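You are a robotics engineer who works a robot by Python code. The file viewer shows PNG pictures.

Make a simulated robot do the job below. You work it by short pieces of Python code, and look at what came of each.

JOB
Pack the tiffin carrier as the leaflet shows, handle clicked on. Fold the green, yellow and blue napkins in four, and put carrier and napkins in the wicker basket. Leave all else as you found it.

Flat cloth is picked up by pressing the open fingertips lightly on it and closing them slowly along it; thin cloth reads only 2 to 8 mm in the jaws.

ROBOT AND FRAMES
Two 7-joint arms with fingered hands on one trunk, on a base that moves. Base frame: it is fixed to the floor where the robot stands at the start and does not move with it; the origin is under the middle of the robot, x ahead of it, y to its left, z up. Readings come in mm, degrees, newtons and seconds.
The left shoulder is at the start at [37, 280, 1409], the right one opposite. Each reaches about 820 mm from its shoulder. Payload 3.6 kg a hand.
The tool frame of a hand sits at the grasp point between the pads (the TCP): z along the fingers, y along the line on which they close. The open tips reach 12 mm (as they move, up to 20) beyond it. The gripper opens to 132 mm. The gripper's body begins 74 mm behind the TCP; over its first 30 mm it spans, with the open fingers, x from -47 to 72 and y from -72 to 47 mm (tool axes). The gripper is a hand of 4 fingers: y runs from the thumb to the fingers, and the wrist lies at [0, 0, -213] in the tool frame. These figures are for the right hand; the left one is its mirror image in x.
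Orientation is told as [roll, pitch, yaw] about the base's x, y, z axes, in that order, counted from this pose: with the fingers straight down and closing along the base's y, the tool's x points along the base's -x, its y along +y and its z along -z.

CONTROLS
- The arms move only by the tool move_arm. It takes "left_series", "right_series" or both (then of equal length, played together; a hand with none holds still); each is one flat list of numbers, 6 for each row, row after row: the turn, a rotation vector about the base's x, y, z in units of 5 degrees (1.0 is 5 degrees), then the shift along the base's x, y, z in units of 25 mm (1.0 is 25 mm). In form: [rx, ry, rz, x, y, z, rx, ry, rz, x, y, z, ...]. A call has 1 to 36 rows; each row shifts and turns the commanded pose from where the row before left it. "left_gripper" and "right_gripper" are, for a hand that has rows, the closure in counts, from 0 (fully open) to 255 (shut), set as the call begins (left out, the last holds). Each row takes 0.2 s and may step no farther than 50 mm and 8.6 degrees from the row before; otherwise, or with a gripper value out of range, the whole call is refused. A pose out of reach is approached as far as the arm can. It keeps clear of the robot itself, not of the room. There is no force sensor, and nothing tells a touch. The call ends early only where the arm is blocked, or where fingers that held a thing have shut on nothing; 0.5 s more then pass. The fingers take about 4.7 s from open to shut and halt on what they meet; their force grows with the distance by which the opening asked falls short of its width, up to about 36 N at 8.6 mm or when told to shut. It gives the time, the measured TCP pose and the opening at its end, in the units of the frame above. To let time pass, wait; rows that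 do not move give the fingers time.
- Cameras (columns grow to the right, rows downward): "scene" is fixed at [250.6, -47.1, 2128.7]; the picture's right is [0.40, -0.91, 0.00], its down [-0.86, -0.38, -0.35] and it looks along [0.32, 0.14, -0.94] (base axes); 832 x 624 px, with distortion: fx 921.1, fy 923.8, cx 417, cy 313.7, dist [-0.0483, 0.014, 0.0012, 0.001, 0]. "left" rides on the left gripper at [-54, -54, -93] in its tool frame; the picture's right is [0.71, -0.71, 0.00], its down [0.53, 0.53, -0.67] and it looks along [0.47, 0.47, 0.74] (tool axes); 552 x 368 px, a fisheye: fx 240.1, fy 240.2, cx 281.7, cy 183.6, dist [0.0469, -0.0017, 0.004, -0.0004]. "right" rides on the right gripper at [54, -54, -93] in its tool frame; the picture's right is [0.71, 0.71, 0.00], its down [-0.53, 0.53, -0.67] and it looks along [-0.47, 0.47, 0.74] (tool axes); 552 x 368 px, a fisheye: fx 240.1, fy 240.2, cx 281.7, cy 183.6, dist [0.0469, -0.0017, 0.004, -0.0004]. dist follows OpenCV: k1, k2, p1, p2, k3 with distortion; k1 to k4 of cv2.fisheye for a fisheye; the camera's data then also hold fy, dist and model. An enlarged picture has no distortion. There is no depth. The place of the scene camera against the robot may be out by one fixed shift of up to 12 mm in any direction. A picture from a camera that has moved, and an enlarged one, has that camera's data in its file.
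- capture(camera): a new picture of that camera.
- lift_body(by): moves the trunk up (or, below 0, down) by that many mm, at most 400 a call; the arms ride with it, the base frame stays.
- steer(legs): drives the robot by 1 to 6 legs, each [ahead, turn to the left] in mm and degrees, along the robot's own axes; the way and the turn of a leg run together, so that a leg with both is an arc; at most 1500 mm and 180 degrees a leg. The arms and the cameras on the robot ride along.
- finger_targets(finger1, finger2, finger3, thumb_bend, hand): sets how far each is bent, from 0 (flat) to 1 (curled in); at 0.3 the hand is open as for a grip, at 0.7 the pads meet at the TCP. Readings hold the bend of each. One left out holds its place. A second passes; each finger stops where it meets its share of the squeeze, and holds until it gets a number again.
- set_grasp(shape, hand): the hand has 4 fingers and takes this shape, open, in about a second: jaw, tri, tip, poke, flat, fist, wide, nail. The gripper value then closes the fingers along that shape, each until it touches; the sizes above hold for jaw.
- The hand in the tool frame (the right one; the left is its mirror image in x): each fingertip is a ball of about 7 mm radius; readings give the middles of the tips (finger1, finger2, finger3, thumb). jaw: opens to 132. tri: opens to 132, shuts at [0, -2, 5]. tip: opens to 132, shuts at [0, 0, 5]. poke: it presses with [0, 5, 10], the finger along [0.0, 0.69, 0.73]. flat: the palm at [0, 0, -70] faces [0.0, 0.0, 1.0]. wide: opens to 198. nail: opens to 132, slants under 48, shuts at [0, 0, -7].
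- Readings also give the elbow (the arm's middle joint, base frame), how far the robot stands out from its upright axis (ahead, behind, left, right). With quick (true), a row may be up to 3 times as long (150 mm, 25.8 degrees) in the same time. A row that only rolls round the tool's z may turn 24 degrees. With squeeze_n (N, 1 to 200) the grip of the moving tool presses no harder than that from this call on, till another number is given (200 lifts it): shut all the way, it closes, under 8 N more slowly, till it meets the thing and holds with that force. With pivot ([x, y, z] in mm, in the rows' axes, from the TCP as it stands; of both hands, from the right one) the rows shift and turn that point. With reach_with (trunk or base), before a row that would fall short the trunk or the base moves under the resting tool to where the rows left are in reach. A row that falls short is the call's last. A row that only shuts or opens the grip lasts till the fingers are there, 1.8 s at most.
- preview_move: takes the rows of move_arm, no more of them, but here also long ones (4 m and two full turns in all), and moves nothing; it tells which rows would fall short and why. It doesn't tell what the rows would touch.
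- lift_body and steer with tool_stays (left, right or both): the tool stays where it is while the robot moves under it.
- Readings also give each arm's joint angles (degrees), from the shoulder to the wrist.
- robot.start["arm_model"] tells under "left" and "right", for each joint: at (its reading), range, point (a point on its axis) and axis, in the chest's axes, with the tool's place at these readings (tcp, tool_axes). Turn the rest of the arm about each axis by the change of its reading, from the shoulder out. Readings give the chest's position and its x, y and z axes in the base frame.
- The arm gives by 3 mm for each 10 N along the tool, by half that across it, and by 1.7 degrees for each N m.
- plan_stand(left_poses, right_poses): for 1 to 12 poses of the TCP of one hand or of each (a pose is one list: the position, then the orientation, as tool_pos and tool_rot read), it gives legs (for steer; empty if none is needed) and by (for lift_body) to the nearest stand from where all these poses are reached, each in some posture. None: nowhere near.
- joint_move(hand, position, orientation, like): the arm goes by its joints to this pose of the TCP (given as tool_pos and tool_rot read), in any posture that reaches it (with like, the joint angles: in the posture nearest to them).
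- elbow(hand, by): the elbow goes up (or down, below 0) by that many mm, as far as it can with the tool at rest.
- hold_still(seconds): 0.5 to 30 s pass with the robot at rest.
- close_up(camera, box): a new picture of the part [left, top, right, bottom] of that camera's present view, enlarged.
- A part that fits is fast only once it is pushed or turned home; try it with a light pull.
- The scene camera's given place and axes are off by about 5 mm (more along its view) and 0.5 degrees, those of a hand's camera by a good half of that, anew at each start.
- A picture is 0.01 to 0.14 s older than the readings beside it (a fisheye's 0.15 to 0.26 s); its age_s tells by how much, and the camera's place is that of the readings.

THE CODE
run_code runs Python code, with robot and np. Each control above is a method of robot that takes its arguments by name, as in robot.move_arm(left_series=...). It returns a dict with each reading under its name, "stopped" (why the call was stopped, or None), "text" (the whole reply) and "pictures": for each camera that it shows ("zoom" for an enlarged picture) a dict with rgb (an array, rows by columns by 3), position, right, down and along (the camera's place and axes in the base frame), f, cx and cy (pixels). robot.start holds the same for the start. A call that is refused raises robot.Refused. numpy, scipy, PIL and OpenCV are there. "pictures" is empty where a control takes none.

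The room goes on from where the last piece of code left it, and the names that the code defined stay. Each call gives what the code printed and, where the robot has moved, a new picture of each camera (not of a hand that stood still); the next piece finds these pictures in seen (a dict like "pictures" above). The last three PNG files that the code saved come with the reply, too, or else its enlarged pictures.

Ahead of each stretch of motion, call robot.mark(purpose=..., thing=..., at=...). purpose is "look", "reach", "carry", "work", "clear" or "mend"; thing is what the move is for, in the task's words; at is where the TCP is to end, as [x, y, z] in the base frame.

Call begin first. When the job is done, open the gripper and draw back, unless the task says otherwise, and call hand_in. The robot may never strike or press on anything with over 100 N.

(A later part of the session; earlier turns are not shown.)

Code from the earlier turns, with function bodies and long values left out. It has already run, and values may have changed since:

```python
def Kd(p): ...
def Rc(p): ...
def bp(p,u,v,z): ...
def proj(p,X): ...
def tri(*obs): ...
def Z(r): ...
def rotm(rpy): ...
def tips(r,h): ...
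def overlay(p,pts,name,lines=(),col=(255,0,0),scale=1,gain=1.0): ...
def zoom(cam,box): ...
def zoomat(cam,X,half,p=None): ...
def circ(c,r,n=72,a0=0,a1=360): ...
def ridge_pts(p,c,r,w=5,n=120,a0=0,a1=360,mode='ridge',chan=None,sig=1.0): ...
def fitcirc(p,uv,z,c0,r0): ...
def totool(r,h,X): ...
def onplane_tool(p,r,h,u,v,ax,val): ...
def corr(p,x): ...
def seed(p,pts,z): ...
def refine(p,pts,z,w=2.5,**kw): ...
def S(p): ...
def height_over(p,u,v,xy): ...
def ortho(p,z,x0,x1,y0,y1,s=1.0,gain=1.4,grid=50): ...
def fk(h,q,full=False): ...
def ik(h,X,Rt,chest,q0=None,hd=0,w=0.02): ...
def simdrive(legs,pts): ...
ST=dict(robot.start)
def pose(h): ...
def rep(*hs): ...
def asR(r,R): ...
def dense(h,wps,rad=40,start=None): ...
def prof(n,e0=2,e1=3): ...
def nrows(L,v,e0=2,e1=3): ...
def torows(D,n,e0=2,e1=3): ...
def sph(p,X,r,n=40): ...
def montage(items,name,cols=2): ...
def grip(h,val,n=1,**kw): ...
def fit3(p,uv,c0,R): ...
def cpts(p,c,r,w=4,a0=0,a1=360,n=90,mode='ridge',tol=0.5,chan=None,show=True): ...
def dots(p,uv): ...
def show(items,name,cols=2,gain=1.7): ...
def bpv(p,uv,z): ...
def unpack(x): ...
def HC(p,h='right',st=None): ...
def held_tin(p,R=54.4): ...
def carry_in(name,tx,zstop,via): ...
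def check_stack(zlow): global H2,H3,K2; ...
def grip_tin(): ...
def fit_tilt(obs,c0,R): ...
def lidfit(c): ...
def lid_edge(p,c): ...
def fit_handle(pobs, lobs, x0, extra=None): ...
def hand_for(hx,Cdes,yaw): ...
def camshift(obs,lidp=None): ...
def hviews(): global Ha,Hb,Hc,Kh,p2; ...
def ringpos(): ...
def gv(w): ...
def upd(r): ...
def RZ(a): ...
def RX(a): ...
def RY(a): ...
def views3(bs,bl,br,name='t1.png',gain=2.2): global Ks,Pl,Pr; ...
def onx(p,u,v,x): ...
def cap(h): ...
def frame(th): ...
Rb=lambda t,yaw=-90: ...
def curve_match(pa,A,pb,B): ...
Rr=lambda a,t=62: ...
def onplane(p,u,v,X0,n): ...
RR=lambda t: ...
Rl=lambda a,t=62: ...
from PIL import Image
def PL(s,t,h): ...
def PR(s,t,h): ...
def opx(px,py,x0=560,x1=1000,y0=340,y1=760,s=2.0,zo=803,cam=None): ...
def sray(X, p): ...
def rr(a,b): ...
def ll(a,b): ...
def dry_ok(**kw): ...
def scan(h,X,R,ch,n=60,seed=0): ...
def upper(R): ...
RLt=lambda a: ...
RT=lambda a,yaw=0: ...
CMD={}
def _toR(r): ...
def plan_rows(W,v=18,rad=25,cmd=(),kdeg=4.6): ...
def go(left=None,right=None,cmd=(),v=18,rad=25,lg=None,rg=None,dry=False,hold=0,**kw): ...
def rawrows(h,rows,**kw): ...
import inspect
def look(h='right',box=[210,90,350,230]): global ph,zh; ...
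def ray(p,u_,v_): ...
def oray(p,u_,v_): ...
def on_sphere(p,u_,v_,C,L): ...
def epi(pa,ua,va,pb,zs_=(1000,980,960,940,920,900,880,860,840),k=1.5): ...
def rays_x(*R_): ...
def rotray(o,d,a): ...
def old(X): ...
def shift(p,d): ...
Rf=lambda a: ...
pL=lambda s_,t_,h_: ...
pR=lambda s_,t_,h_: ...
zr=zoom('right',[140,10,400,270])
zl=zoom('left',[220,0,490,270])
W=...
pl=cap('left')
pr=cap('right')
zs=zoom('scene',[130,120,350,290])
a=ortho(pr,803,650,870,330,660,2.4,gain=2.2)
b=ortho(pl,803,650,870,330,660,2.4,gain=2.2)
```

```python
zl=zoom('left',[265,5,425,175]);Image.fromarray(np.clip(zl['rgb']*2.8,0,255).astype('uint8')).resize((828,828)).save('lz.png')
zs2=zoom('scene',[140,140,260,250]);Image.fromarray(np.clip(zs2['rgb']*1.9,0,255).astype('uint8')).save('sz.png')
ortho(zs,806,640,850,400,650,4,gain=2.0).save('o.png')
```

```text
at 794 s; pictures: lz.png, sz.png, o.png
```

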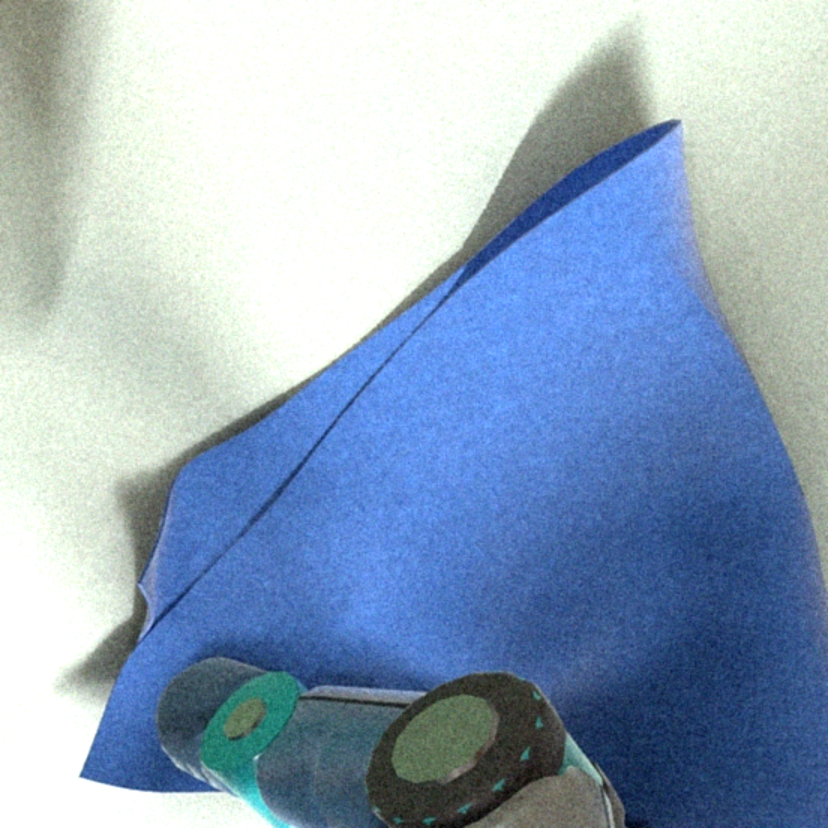

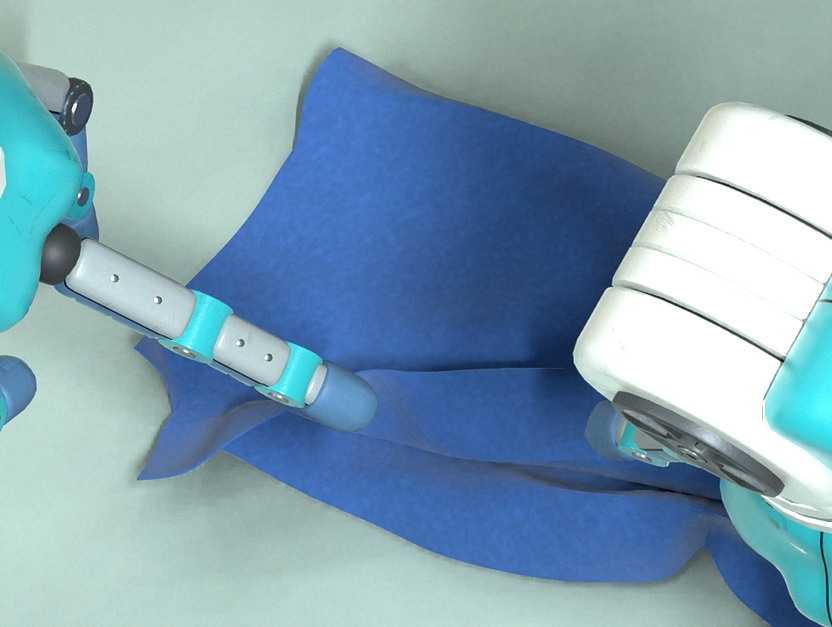

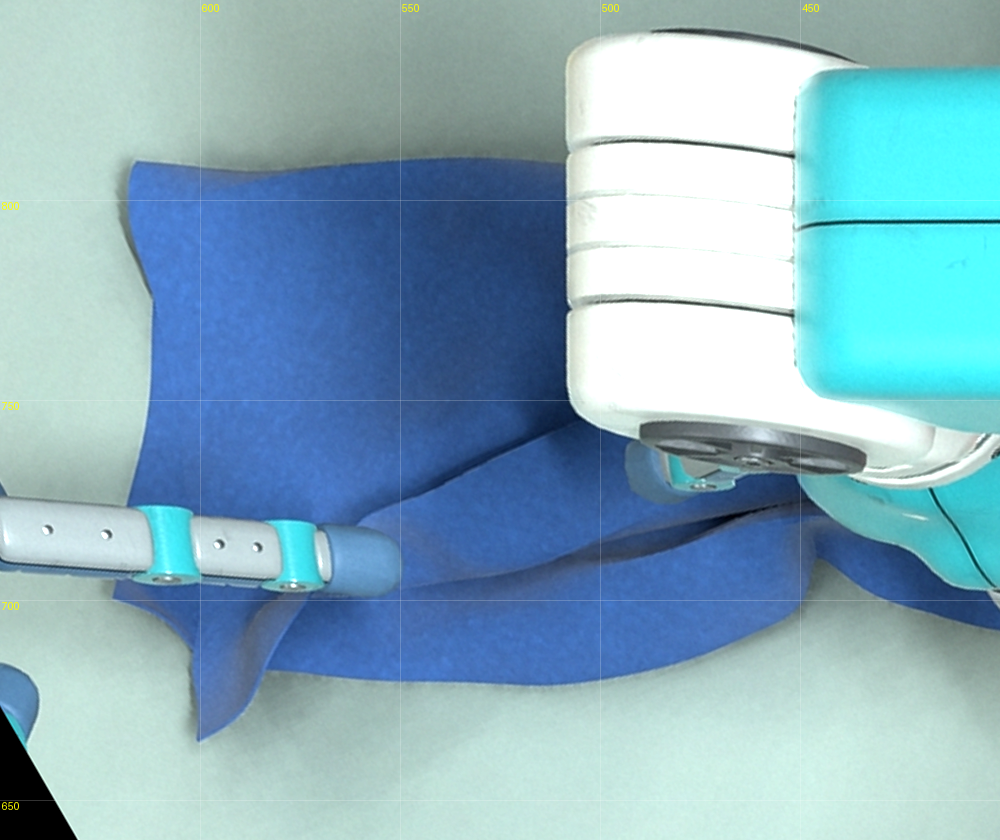

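```python
print([bp(zl,a/1.5,b/1.5,804).round(0) for a,b in ((465,265),(370,340),(270,412),(185,465))])
print([bp(zl,a/1.5,b/1.5,807).round(0) for a,b in ((460,285),(350,405),(270,505),(150,625))])
robot.mark(purpose='reach',thing='blue napkin',at=[745,588,813])
W=dict(left=[([722,602,875],RT(0,40)),([745,589,846],RT(-2.5,0)),([745,589,830],RT(-2.5,0))],v=14,rad=15,lg=gv(37),hold=1)
if dry_ok(**W): go(**W)
rep('left');print(tips(ST,'left'),ST['left_bend'])
pl=cap('left');Image.fromarray(np.clip(pl['rgb']*1.8,0,255).astype('uint8')).resize((1104,736)).save('h.png')
zl2=zoom('left',[190,70,370,250]);Image.fromarray(np.clip(zl2['rgb']*2.8,0,255).astype('uint8')).resize((828,828)).save('lz.png')
ortho(zl2,804,680,820,530,660,5,gain=2.6).save('o.png')
```

```text
[array([780., 614., 804.]), array([760., 616., 804.]), array([738., 619., 804.]), array([720., 623., 804.])]
[array([777., 613., 807.]), array([751., 610., 807.]), array([728., 606., 807.]), array([694., 604., 807.])]
every row is in reach
left fingertips at the last pose, as now bent (base frame): [[841.0, 590.0, 839.0], [745.0, 609.0, 825.0], [649.0, 589.0, 840.0], [745.0, 568.0, 827.0]] 36

left [745.2, 588.7, 830.4] [-2.4, 0.3, 0.5] w 37.0 tip q [105.7, 31.0, -108.1, 94.4, -72.9, 55.5, -14.0] elb [659.0, 831.0, 1192.0]
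t 800.9 base [304.6, 533.3, -0.1] chest [314.8, 533.2, 1097.0]
[[840.9 589.9 839.3]
 [745.4 613.5 824.9]
 [649.  588.3 840.1]
 [744.9 563.6 826.5]] [0.06, 0.59, 0.05, 0.59]
at 801 s; pictures: scene, left, h.png, lz.png, o.png
```

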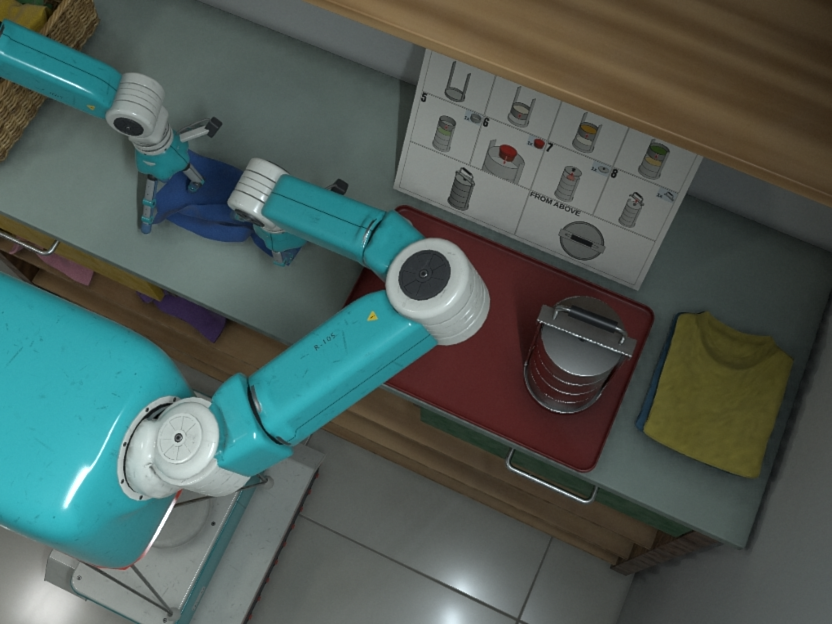

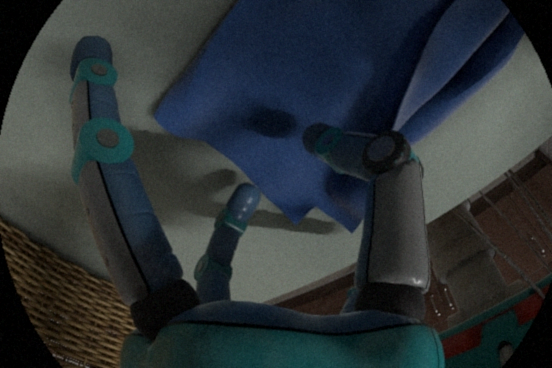

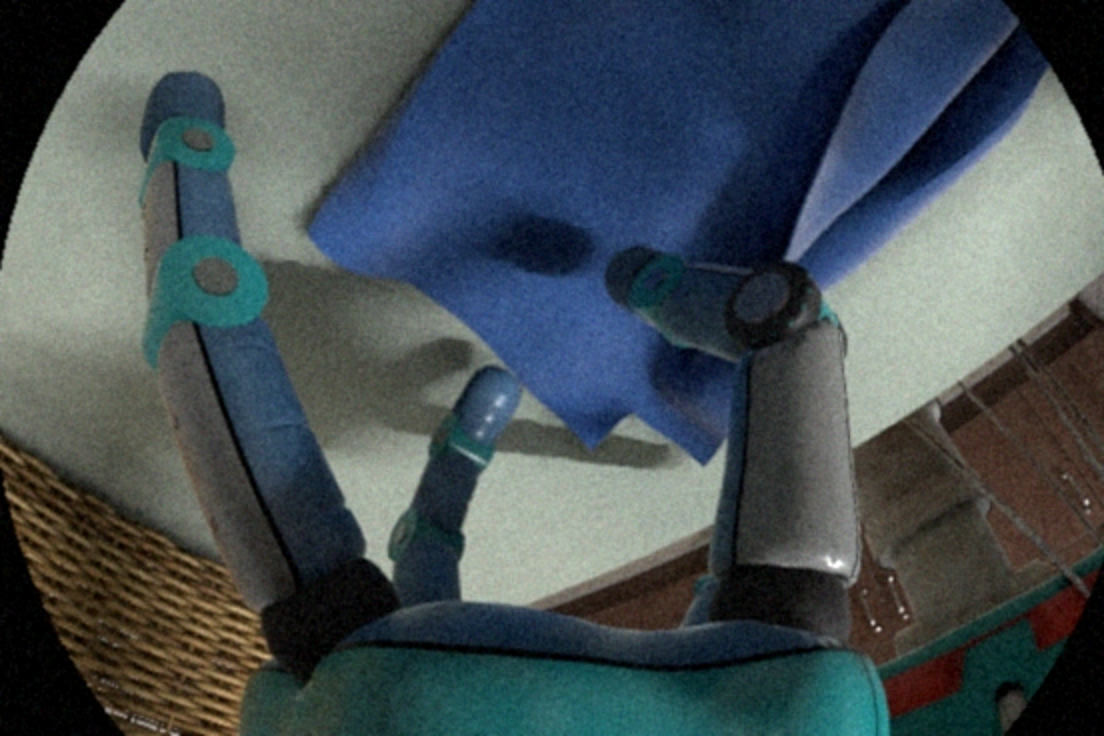

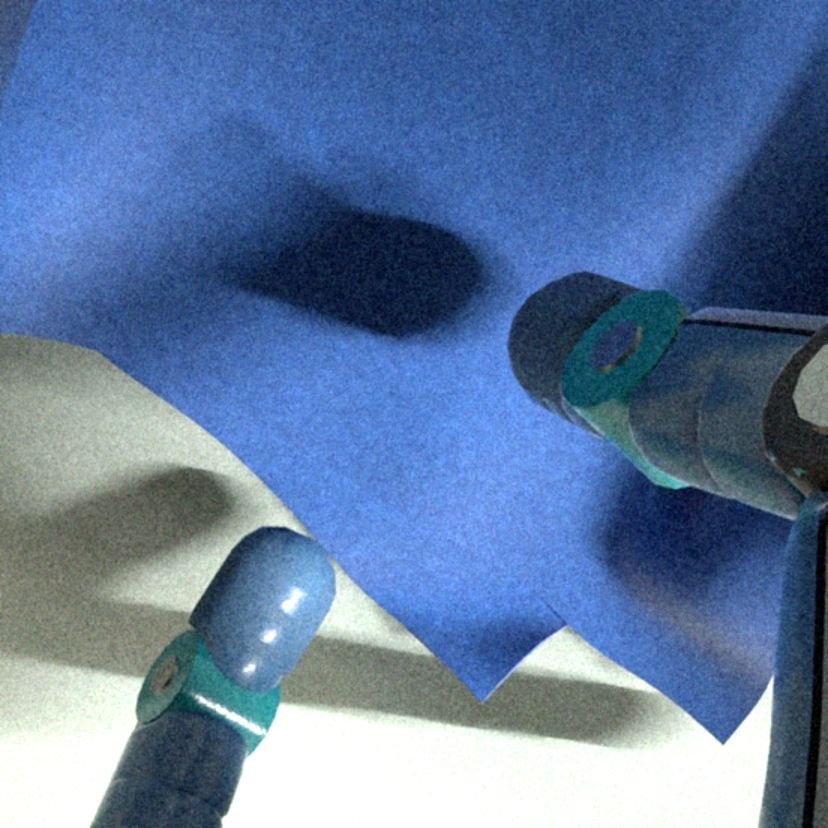

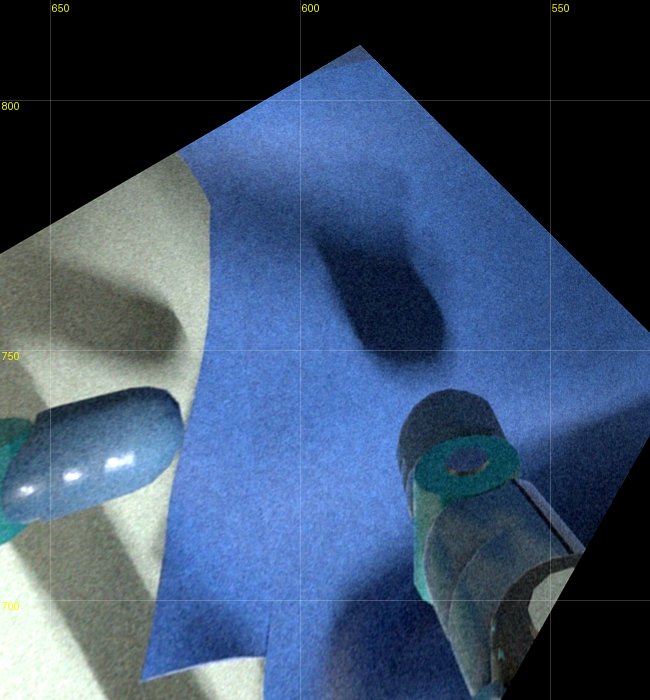

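```python
upd(robot.finger_targets(thumb_bend=0.695,hand='left'))
upd(robot.finger_targets(finger2=0.465,hand='left'))
print(ST['left_fingertips'],ST['left_bend'])
f2=np.array(ST['left_fingertips'][1]);R0=RT(-2.5,0)
Xt=np.array([742,616.3,0])-R0@f2;print(Xt, (R0@f2)[2],(R0@np.array(ST['left_fingertips'][3]))[2])
go(left=[([Xt[0],Xt[1],821],R0)],v=8)
rep('left');print(tips(ST,'left'))
zl2=zoom('left',[190,70,370,250]);Image.fromarray(np.clip(zl2['rgb']*2.8,0,255).astype('uint8')).resize((828,828)).save('lz.png')
ortho(zl2,804,680,820,530,660,5,gain=2.6).save('o.png')
```

```text
[[-95.7, 0.0, -9.4], [-0.1, 44.7, 4.0], [96.2, 0.1, -9.2], [0.1, -9.0, 5.1]] [0.06, 0.47, 0.05, 0.68]
[741.9 571.8   5.9] -5.94597950155795 -4.70257144377945
left [741.9, 572.0, 820.7] [0.0, -0.1, 0.0] w 82.6 fingers q [105.8, 26.2, -108.4, 91.4, -73.3, 57.0, -12.3] elb [660.9, 805.9, 1185.1]
t 803.9 base [304.6, 533.3, -0.1] chest [314.8, 533.1, 1097.0]
[[837.6 572.4 830.3]
 [741.6 617.3 813.6]
 [645.7 572.5 829.7]
 [741.8 562.8 816. ]]
at 804 s; pictures: scene, left, lz.png, o.png
```

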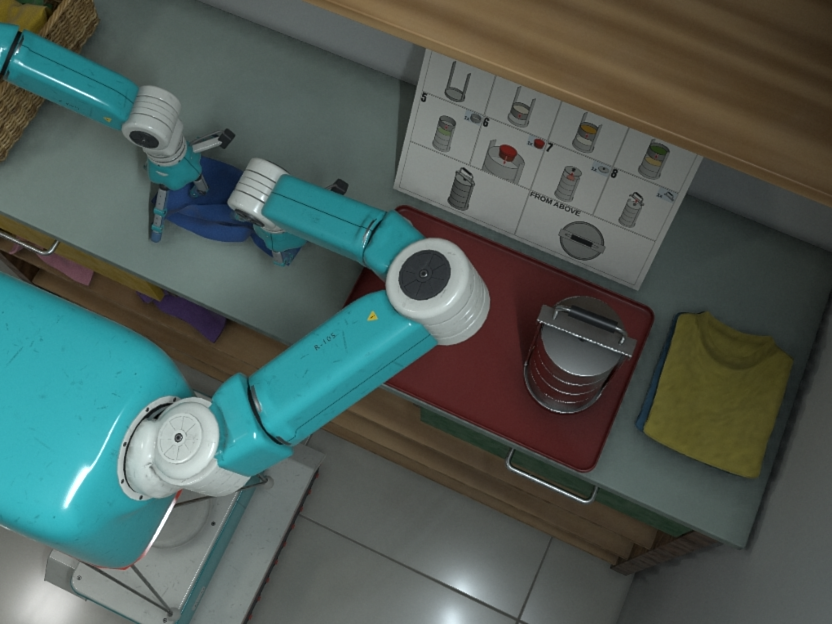

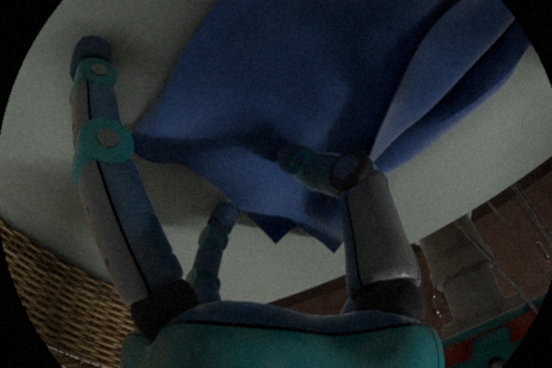

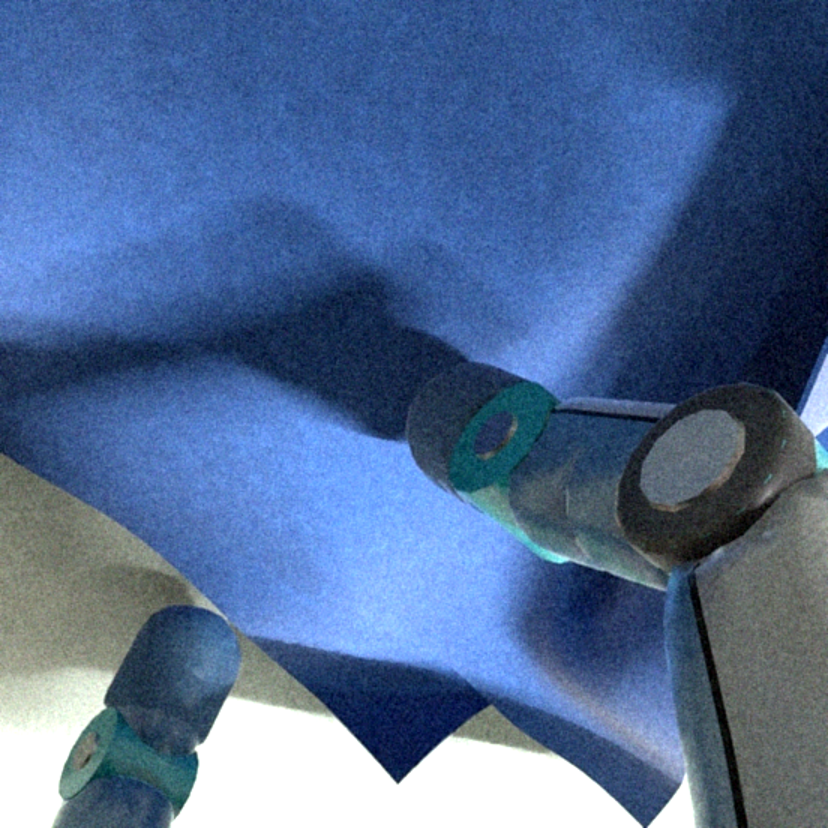

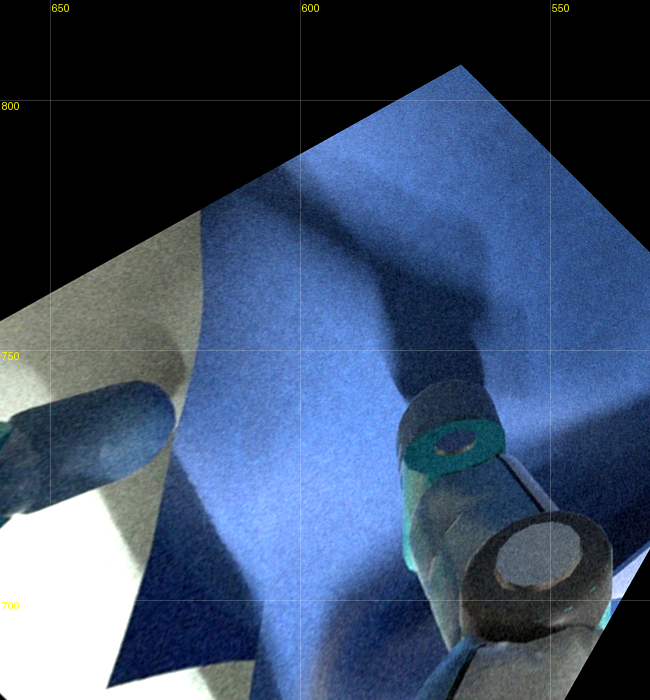

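```python
print(ST['left_fingertips'],ST['left_bend'],ST['left_tool_rot'],ST['left_tool_pos'])
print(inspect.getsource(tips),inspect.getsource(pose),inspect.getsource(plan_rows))
print(zl2['position'],CMD['left'])
T=tips(ST,'left');print(proj(zl2,T)*1.5)
print(ST['text'][:600])
```

```text
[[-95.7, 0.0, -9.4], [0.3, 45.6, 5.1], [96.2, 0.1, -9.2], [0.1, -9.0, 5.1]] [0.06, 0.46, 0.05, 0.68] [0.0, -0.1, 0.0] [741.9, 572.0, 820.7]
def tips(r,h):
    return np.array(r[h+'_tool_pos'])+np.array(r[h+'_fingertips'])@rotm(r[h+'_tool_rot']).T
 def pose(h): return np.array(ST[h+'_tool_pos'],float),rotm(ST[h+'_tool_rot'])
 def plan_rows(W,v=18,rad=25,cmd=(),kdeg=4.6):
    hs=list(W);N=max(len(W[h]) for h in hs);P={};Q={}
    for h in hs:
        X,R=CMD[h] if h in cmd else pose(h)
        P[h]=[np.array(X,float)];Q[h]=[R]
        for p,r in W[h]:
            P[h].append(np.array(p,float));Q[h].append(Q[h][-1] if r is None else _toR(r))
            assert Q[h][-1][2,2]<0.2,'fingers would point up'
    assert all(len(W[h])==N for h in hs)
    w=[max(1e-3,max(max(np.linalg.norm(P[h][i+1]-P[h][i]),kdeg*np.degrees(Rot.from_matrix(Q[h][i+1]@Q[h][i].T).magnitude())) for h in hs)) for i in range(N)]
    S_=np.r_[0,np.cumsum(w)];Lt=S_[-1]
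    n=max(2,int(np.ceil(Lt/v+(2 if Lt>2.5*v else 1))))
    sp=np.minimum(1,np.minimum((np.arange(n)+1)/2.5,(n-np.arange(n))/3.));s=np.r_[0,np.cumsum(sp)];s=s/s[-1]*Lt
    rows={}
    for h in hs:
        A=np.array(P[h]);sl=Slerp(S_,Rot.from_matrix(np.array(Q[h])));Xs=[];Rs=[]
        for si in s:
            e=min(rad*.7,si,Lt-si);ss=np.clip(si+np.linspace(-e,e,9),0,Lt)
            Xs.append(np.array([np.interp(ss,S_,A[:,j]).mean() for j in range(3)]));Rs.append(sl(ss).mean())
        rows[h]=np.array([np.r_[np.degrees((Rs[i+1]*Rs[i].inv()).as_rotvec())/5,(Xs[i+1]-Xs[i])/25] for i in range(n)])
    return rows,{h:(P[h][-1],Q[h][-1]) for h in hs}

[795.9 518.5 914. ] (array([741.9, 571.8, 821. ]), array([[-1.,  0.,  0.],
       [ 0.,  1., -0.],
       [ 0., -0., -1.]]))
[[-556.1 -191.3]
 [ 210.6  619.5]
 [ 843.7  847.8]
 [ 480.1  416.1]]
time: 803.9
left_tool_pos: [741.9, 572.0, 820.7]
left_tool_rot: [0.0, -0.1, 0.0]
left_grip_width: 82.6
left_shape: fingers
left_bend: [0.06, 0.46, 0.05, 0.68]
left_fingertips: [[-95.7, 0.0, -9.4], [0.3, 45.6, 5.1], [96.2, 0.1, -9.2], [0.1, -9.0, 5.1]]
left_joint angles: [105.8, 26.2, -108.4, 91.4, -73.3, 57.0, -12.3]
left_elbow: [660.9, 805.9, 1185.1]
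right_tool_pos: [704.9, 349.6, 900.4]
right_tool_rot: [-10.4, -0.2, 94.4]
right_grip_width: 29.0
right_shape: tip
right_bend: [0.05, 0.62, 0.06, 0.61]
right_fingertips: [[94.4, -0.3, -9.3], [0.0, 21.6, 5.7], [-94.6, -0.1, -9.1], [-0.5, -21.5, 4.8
at 804 s; pictures: none, as the robot has not moved
```

```python
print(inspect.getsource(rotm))
R0=np.diag([-1.,1.,-1.])
import types
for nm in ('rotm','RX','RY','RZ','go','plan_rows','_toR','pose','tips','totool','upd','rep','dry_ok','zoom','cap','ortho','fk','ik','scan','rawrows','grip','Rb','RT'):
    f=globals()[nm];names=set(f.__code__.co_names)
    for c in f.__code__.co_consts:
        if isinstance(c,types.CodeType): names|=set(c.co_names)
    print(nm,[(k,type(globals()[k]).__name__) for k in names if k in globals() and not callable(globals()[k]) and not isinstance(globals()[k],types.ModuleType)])
T=tips(ST,'left');print(T,proj(zl2,T)*1.5)
```

```text
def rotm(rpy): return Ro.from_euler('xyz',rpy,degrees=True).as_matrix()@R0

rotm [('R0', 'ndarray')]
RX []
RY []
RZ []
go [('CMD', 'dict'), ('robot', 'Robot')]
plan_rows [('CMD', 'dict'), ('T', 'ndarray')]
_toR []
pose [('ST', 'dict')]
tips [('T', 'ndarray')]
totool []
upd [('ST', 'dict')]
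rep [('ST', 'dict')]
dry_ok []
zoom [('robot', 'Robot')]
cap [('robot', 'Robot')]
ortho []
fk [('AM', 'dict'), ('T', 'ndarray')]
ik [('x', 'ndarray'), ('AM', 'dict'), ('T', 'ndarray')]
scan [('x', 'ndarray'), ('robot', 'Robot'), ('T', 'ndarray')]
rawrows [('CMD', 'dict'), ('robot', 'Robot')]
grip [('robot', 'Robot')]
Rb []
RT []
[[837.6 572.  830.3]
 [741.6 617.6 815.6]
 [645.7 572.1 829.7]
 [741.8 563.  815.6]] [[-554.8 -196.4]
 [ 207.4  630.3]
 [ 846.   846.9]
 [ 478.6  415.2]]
at 804 s; pictures: none, as the robot has not moved
```

```python
RM=RT(-2.5,0)
robot.mark(purpose='reach',thing='blue napkin',at=[742,568,813])
go(left=[([742,568,818.5],RM),([742,568,812.6],RM)],v=5,rad=2)
rep('left');print(tips(ST,'left'))
robot.mark(purpose='work',thing='blue napkin',at=[742,568,813])
upd(robot.finger_targets(finger2=0.55,hand='left'))
rep('left');print(tips(ST,'left'),ST['left_bend'])
look('left',[200,110,340,250])
```

```text
left [741.7, 567.5, 816.3] [-2.0, -0.1, 0.0] w 82.6 fingers q [104.8, 26.6, -108.0, 91.7, -74.1, 55.1, -12.2] elb [661.9, 810.1, 1181.0]
t 805.5 base [304.6, 533.3, -0.1] chest [314.3, 533.2, 1097.1]
[[837.4 567.8 825.9]
 [741.8 614.7 810.3]
 [645.5 567.9 825.3]
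 [741.6 558.3 811.5]]
left [741.9, 568.7, 816.5] [-1.9, -0.2, 0.0] w 82.6 fingers q [104.8, 26.7, -108.1, 91.7, -74.1, 55.2, -12.2] elb [661.9, 810.1, 1181.0]
t 806.6 base [304.6, 533.3, -0.1] chest [314.3, 533.4, 1097.0]
[[837.6 569.  826.2]
 [742.  604.3 809.4]
 [645.7 569.1 825.4]
 [741.8 559.5 811.7]] [0.06, 0.52, 0.05, 0.68]
at 807 s; pictures: scene, left, h.png, hz.png
```

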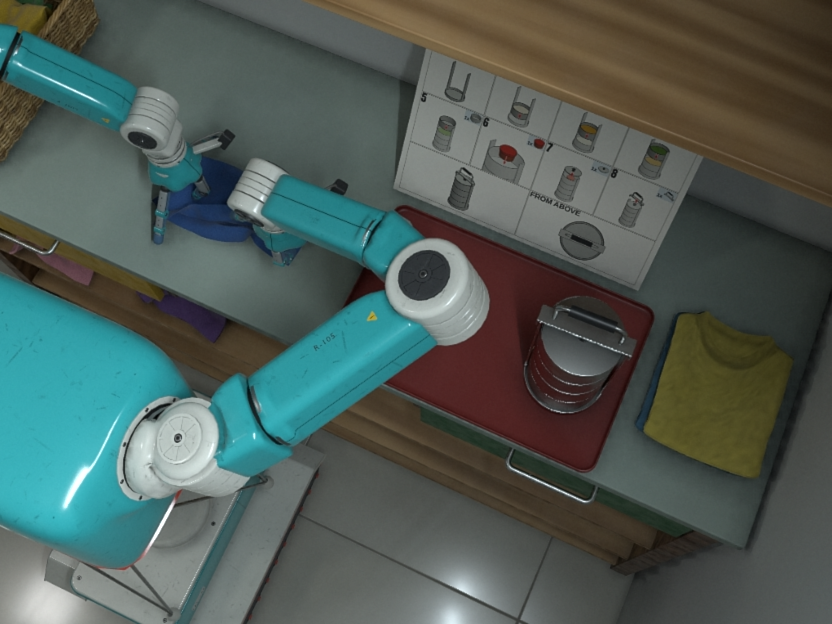

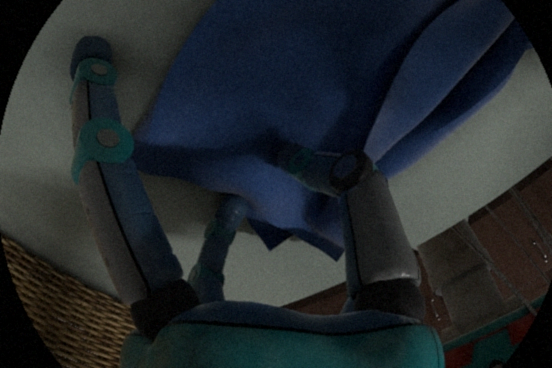

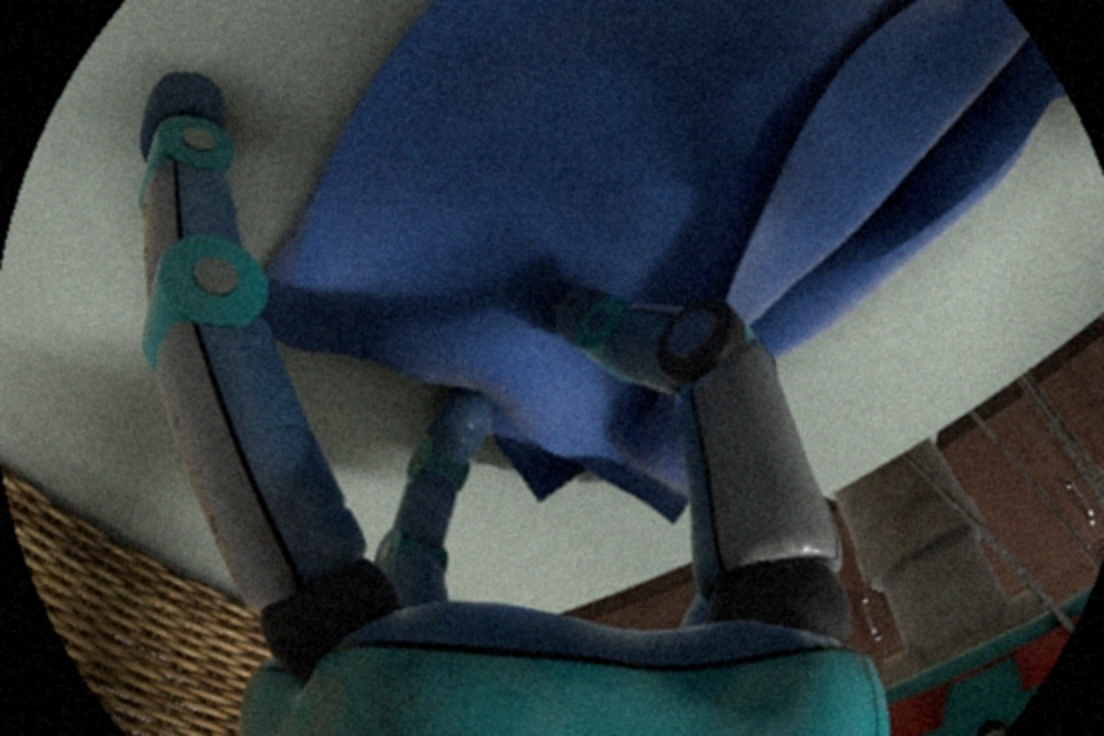

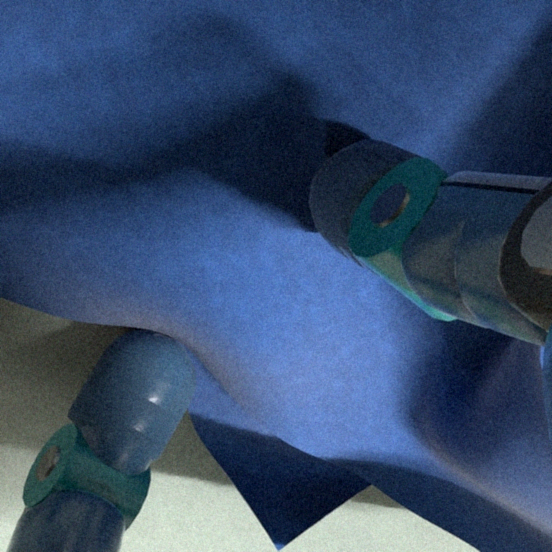

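```python
rawrows('left',[[0,0,0,0,0,1.3/25]])
upd(robot.finger_targets(finger2=0.63,hand='left'))
rep('left');print(tips(ST,'left'),ST['left_bend'])
look('left',[200,110,340,250])
```

```text
left [742.0, 568.6, 816.3] [-2.2, -0.1, 0.0] w 82.6 fingers q [104.7, 26.9, -108.0, 91.8, -74.1, 55.0, -12.3] elb [662.0, 812.1, 1181.2]
t 808.4 base [304.6, 533.3, -0.1] chest [314.5, 533.3, 1097.0]
[[837.7 569.  825.9]
 [741.5 587.1 811.2]
 [645.8 569.1 825.3]
 [741.9 559.4 811.5]] [0.06, 0.62, 0.05, 0.68]
at 809 s; pictures: scene, h.png, hz.png
```

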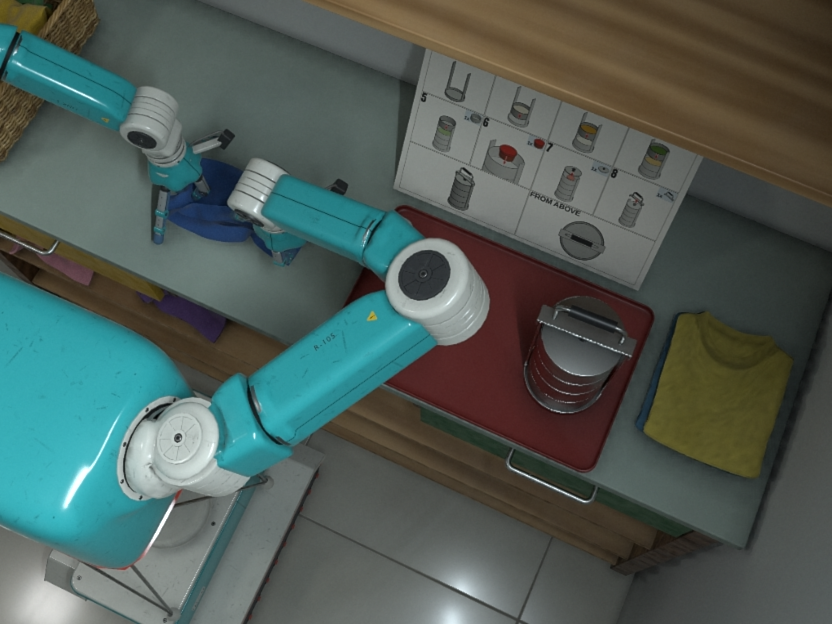

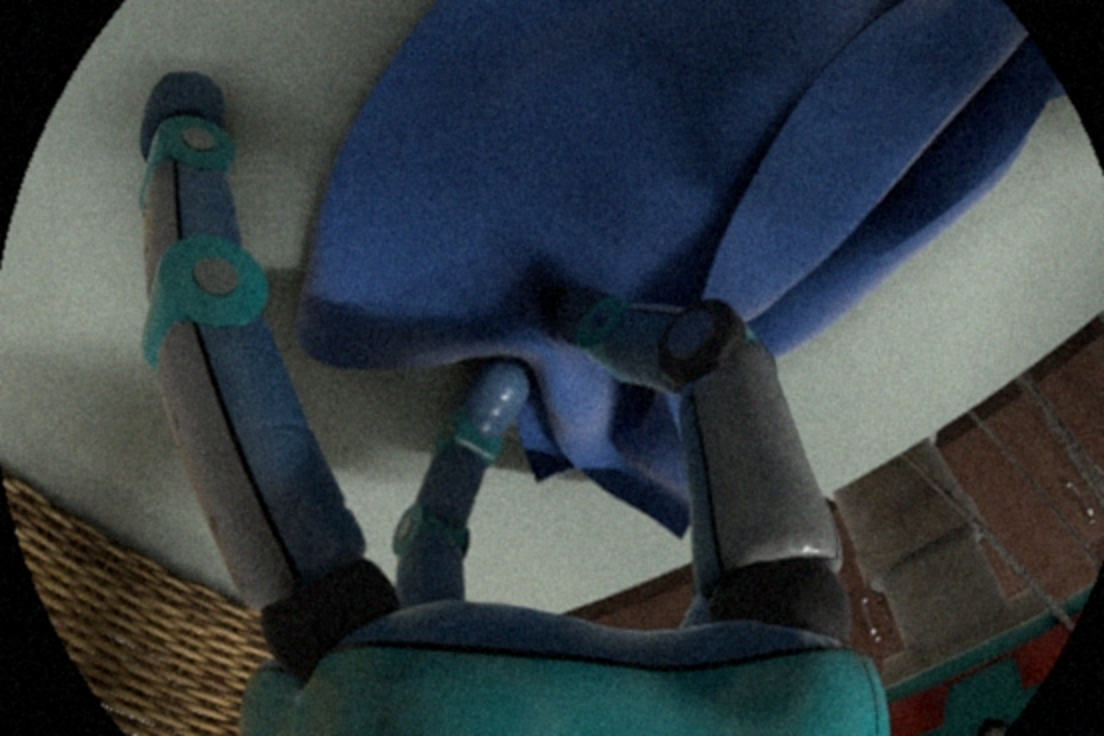

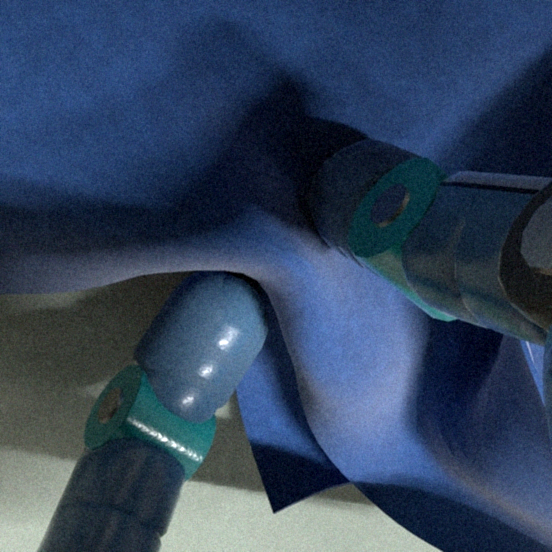

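```python
rawrows('left',[[-2.5/5,0,0,0,0,-0.9/25]])
print(tips(ST,'left'))
upd(robot.finger_targets(finger2=0.695,hand='left'))
rep('left');print(tips(ST,'left'),ST['left_bend'])
look('left',[220,120,340,240])
```

```text
[[837.8 569.8 826.3]
 [742.6 586.2 810. ]
 [645.9 569.5 825.4]
 [742.  559.4 812.3]]
left [742.3, 568.2, 815.9] [-4.9, -0.2, 0.1] w 82.6 fingers q [103.9, 28.6, -107.6, 93.3, -74.9, 52.6, -12.5] elb [662.0, 822.1, 1179.0]
t 809.9 base [304.6, 533.3, -0.1] chest [314.5, 533.2, 1097.2]
[[838.  569.2 825.6]
 [742.3 575.8 810.9]
 [646.1 568.9 824.7]
 [742.2 558.8 811.6]] [0.06, 0.7, 0.05, 0.68]
at 810 s; pictures: scene, h.png, hz.png
```

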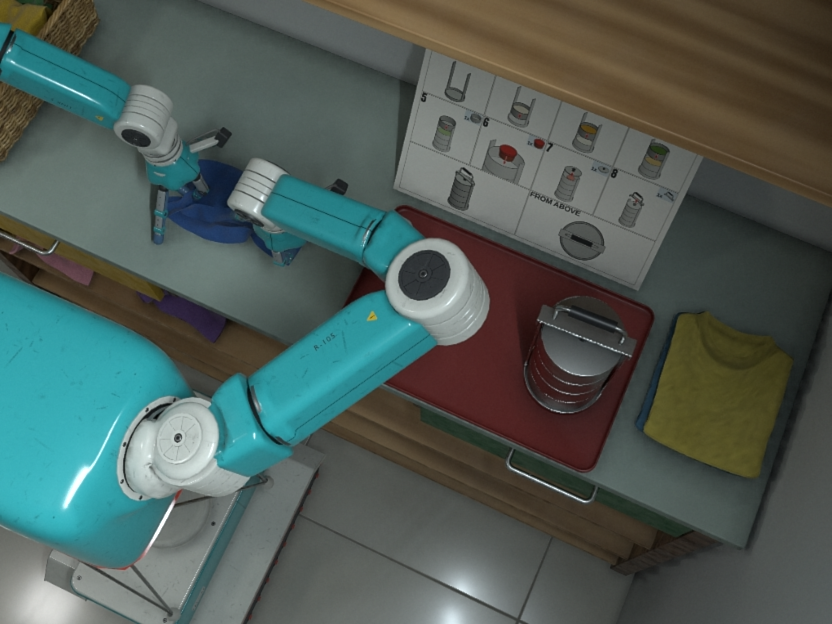

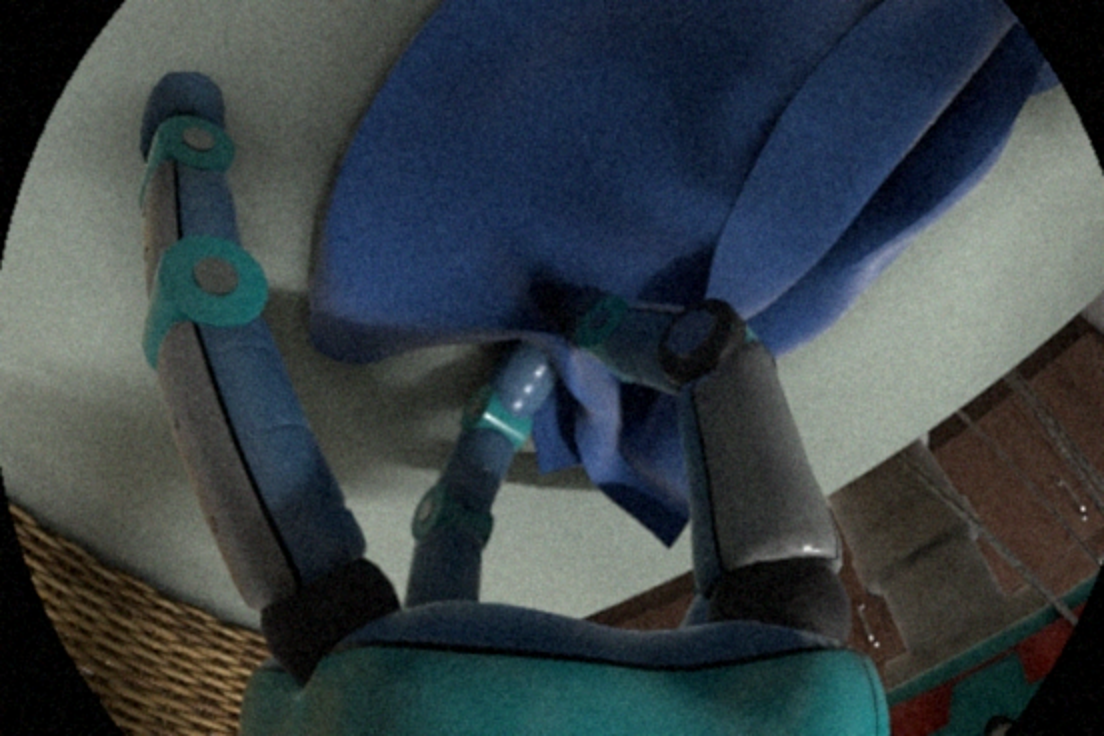

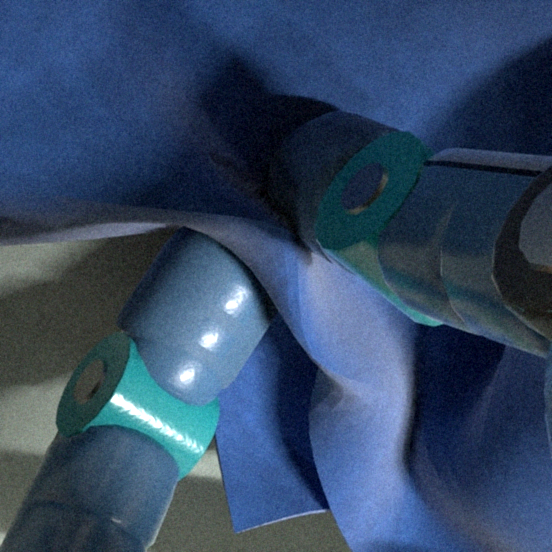

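```python
upd(robot.finger_targets(finger2=0.735,thumb_bend=0.735,hand='left'))
T=tips(ST,'left');print(T,ST['left_bend'],np.linalg.norm(T[1]-T[3]))
robot.mark(purpose='carry',thing='blue napkin',at=[742,560,885])
go(left=[([742,567,832],RT(-3,0)),([742,558,885],RT(0,0))],v=9,rad=8,cmd=('left',))
rep('left');T=tips(ST,'left');print(ST['left_bend'],np.linalg.norm(T[1]-T[3]))
look('left',[200,100,380,280])
zs=zoom('scene',[130,120,350,290]);Image.fromarray(np.clip(zs['rgb']*1.6,0,255).astype('uint8')).save('sz.png')
```

```text
[[837.9 568.9 825.2]
 [742.4 574.9 810.3]
 [646.  568.6 824.3]
 [742.  560.8 811. ]] [0.06, 0.7, 0.05, 0.69] 14.114531518970097
left [741.2, 557.6, 885.5] [-2.8, 0.3, -0.2] w 82.3 fingers q [110.8, 29.9, -103.7, 92.8, -67.4, 60.5, -14.7] elb [652.0, 816.0, 1220.0]
t 813.5 base [304.6, 533.3, -0.1] chest [314.8, 532.9, 1097.6]
[0.06, 0.7, 0.05, 0.69] 14.505516192124944
at 814 s; pictures: scene, left, h.png, hz.png, sz.png
```

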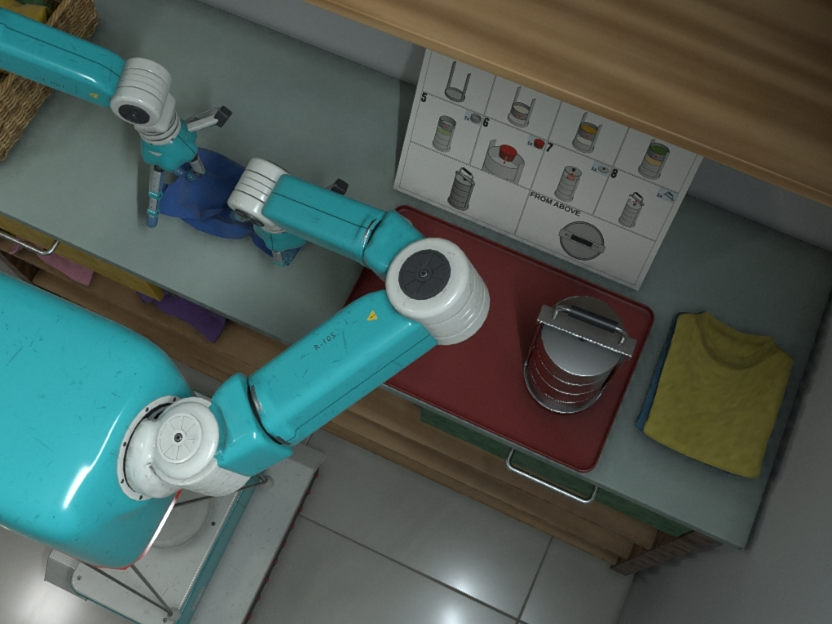

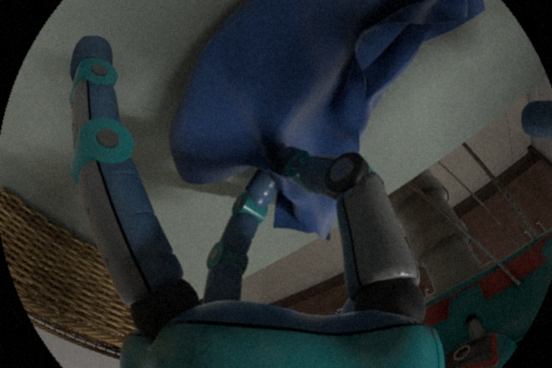

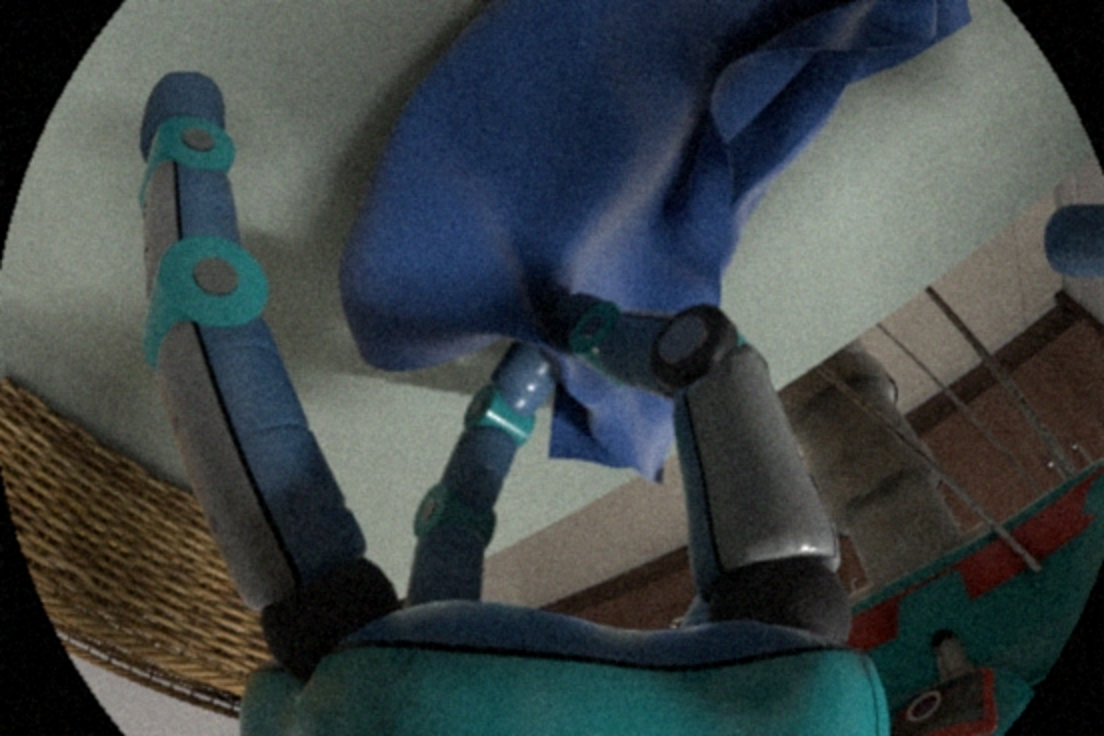

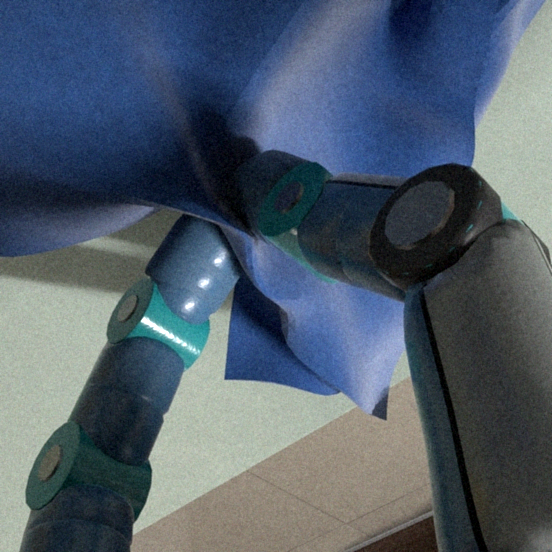

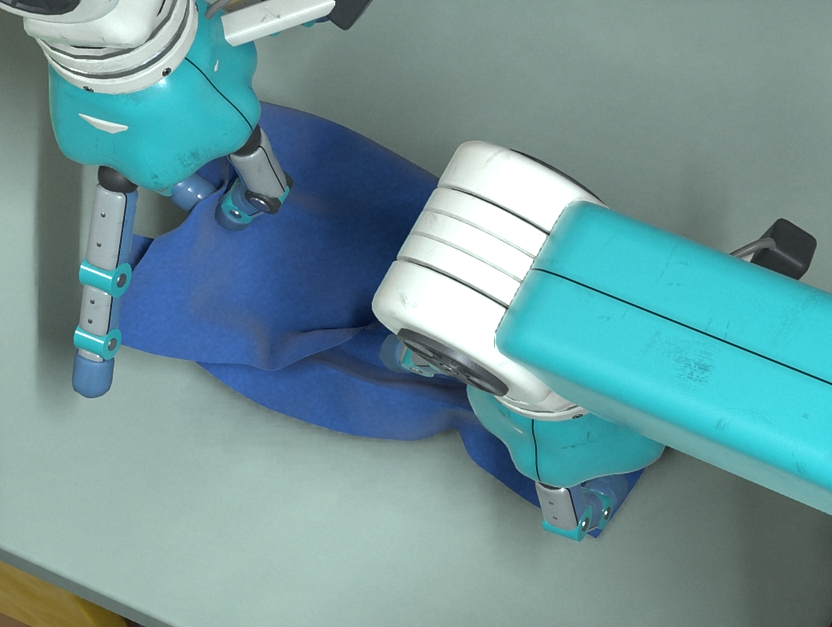

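```python
robot.mark(purpose='carry',thing='blue napkin',at=[712,620,1150])
W=dict(left=[([732,555,990],Rb(0,0)),([712,580,1085],Rb(2,-4)),([710,620,1150],Rb(4,-12))],v=15,rad=35,hold=2)
if dry_ok(**W): go(**W)
rep('left');T=tips(ST,'left');print(ST['left_bend'],np.linalg.norm(T[1]-T[3]))
look('left',[140,20,400,280])
zs=zoom('scene',[20,20,280,260]);Image.fromarray(np.clip(zs['rgb']*1.6,0,255).astype('uint8')).save('sz.png')
pr=cap('right');Image.fromarray(np.clip(pr['rgb']*1.6,0,255).astype('uint8')).resize((1104,736)).save('h.png')
```

```text
every row is in reach
left fingertips at the last pose, as now bent (base frame): [[804.0, 601.0, 1166.0], [713.0, 628.0, 1145.0], [617.0, 641.0, 1152.0], [710.0, 615.0, 1145.0]] 23

left [710.3, 620.7, 1150.1] [1.1, -4.1, -11.9] w 82.3 fingers q [131.6, 48.4, -89.7, 92.9, -52.4, 90.2, -32.6] elb [572.0, 881.1, 1336.9]
t 818.5 base [304.6, 533.3, -0.1] chest [314.8, 533.1, 1097.3]
[0.06, 0.7, 0.05, 0.69] 14.505516192124984
at 820 s; pictures: scene, left, hz.png, sz.png, h.png
```

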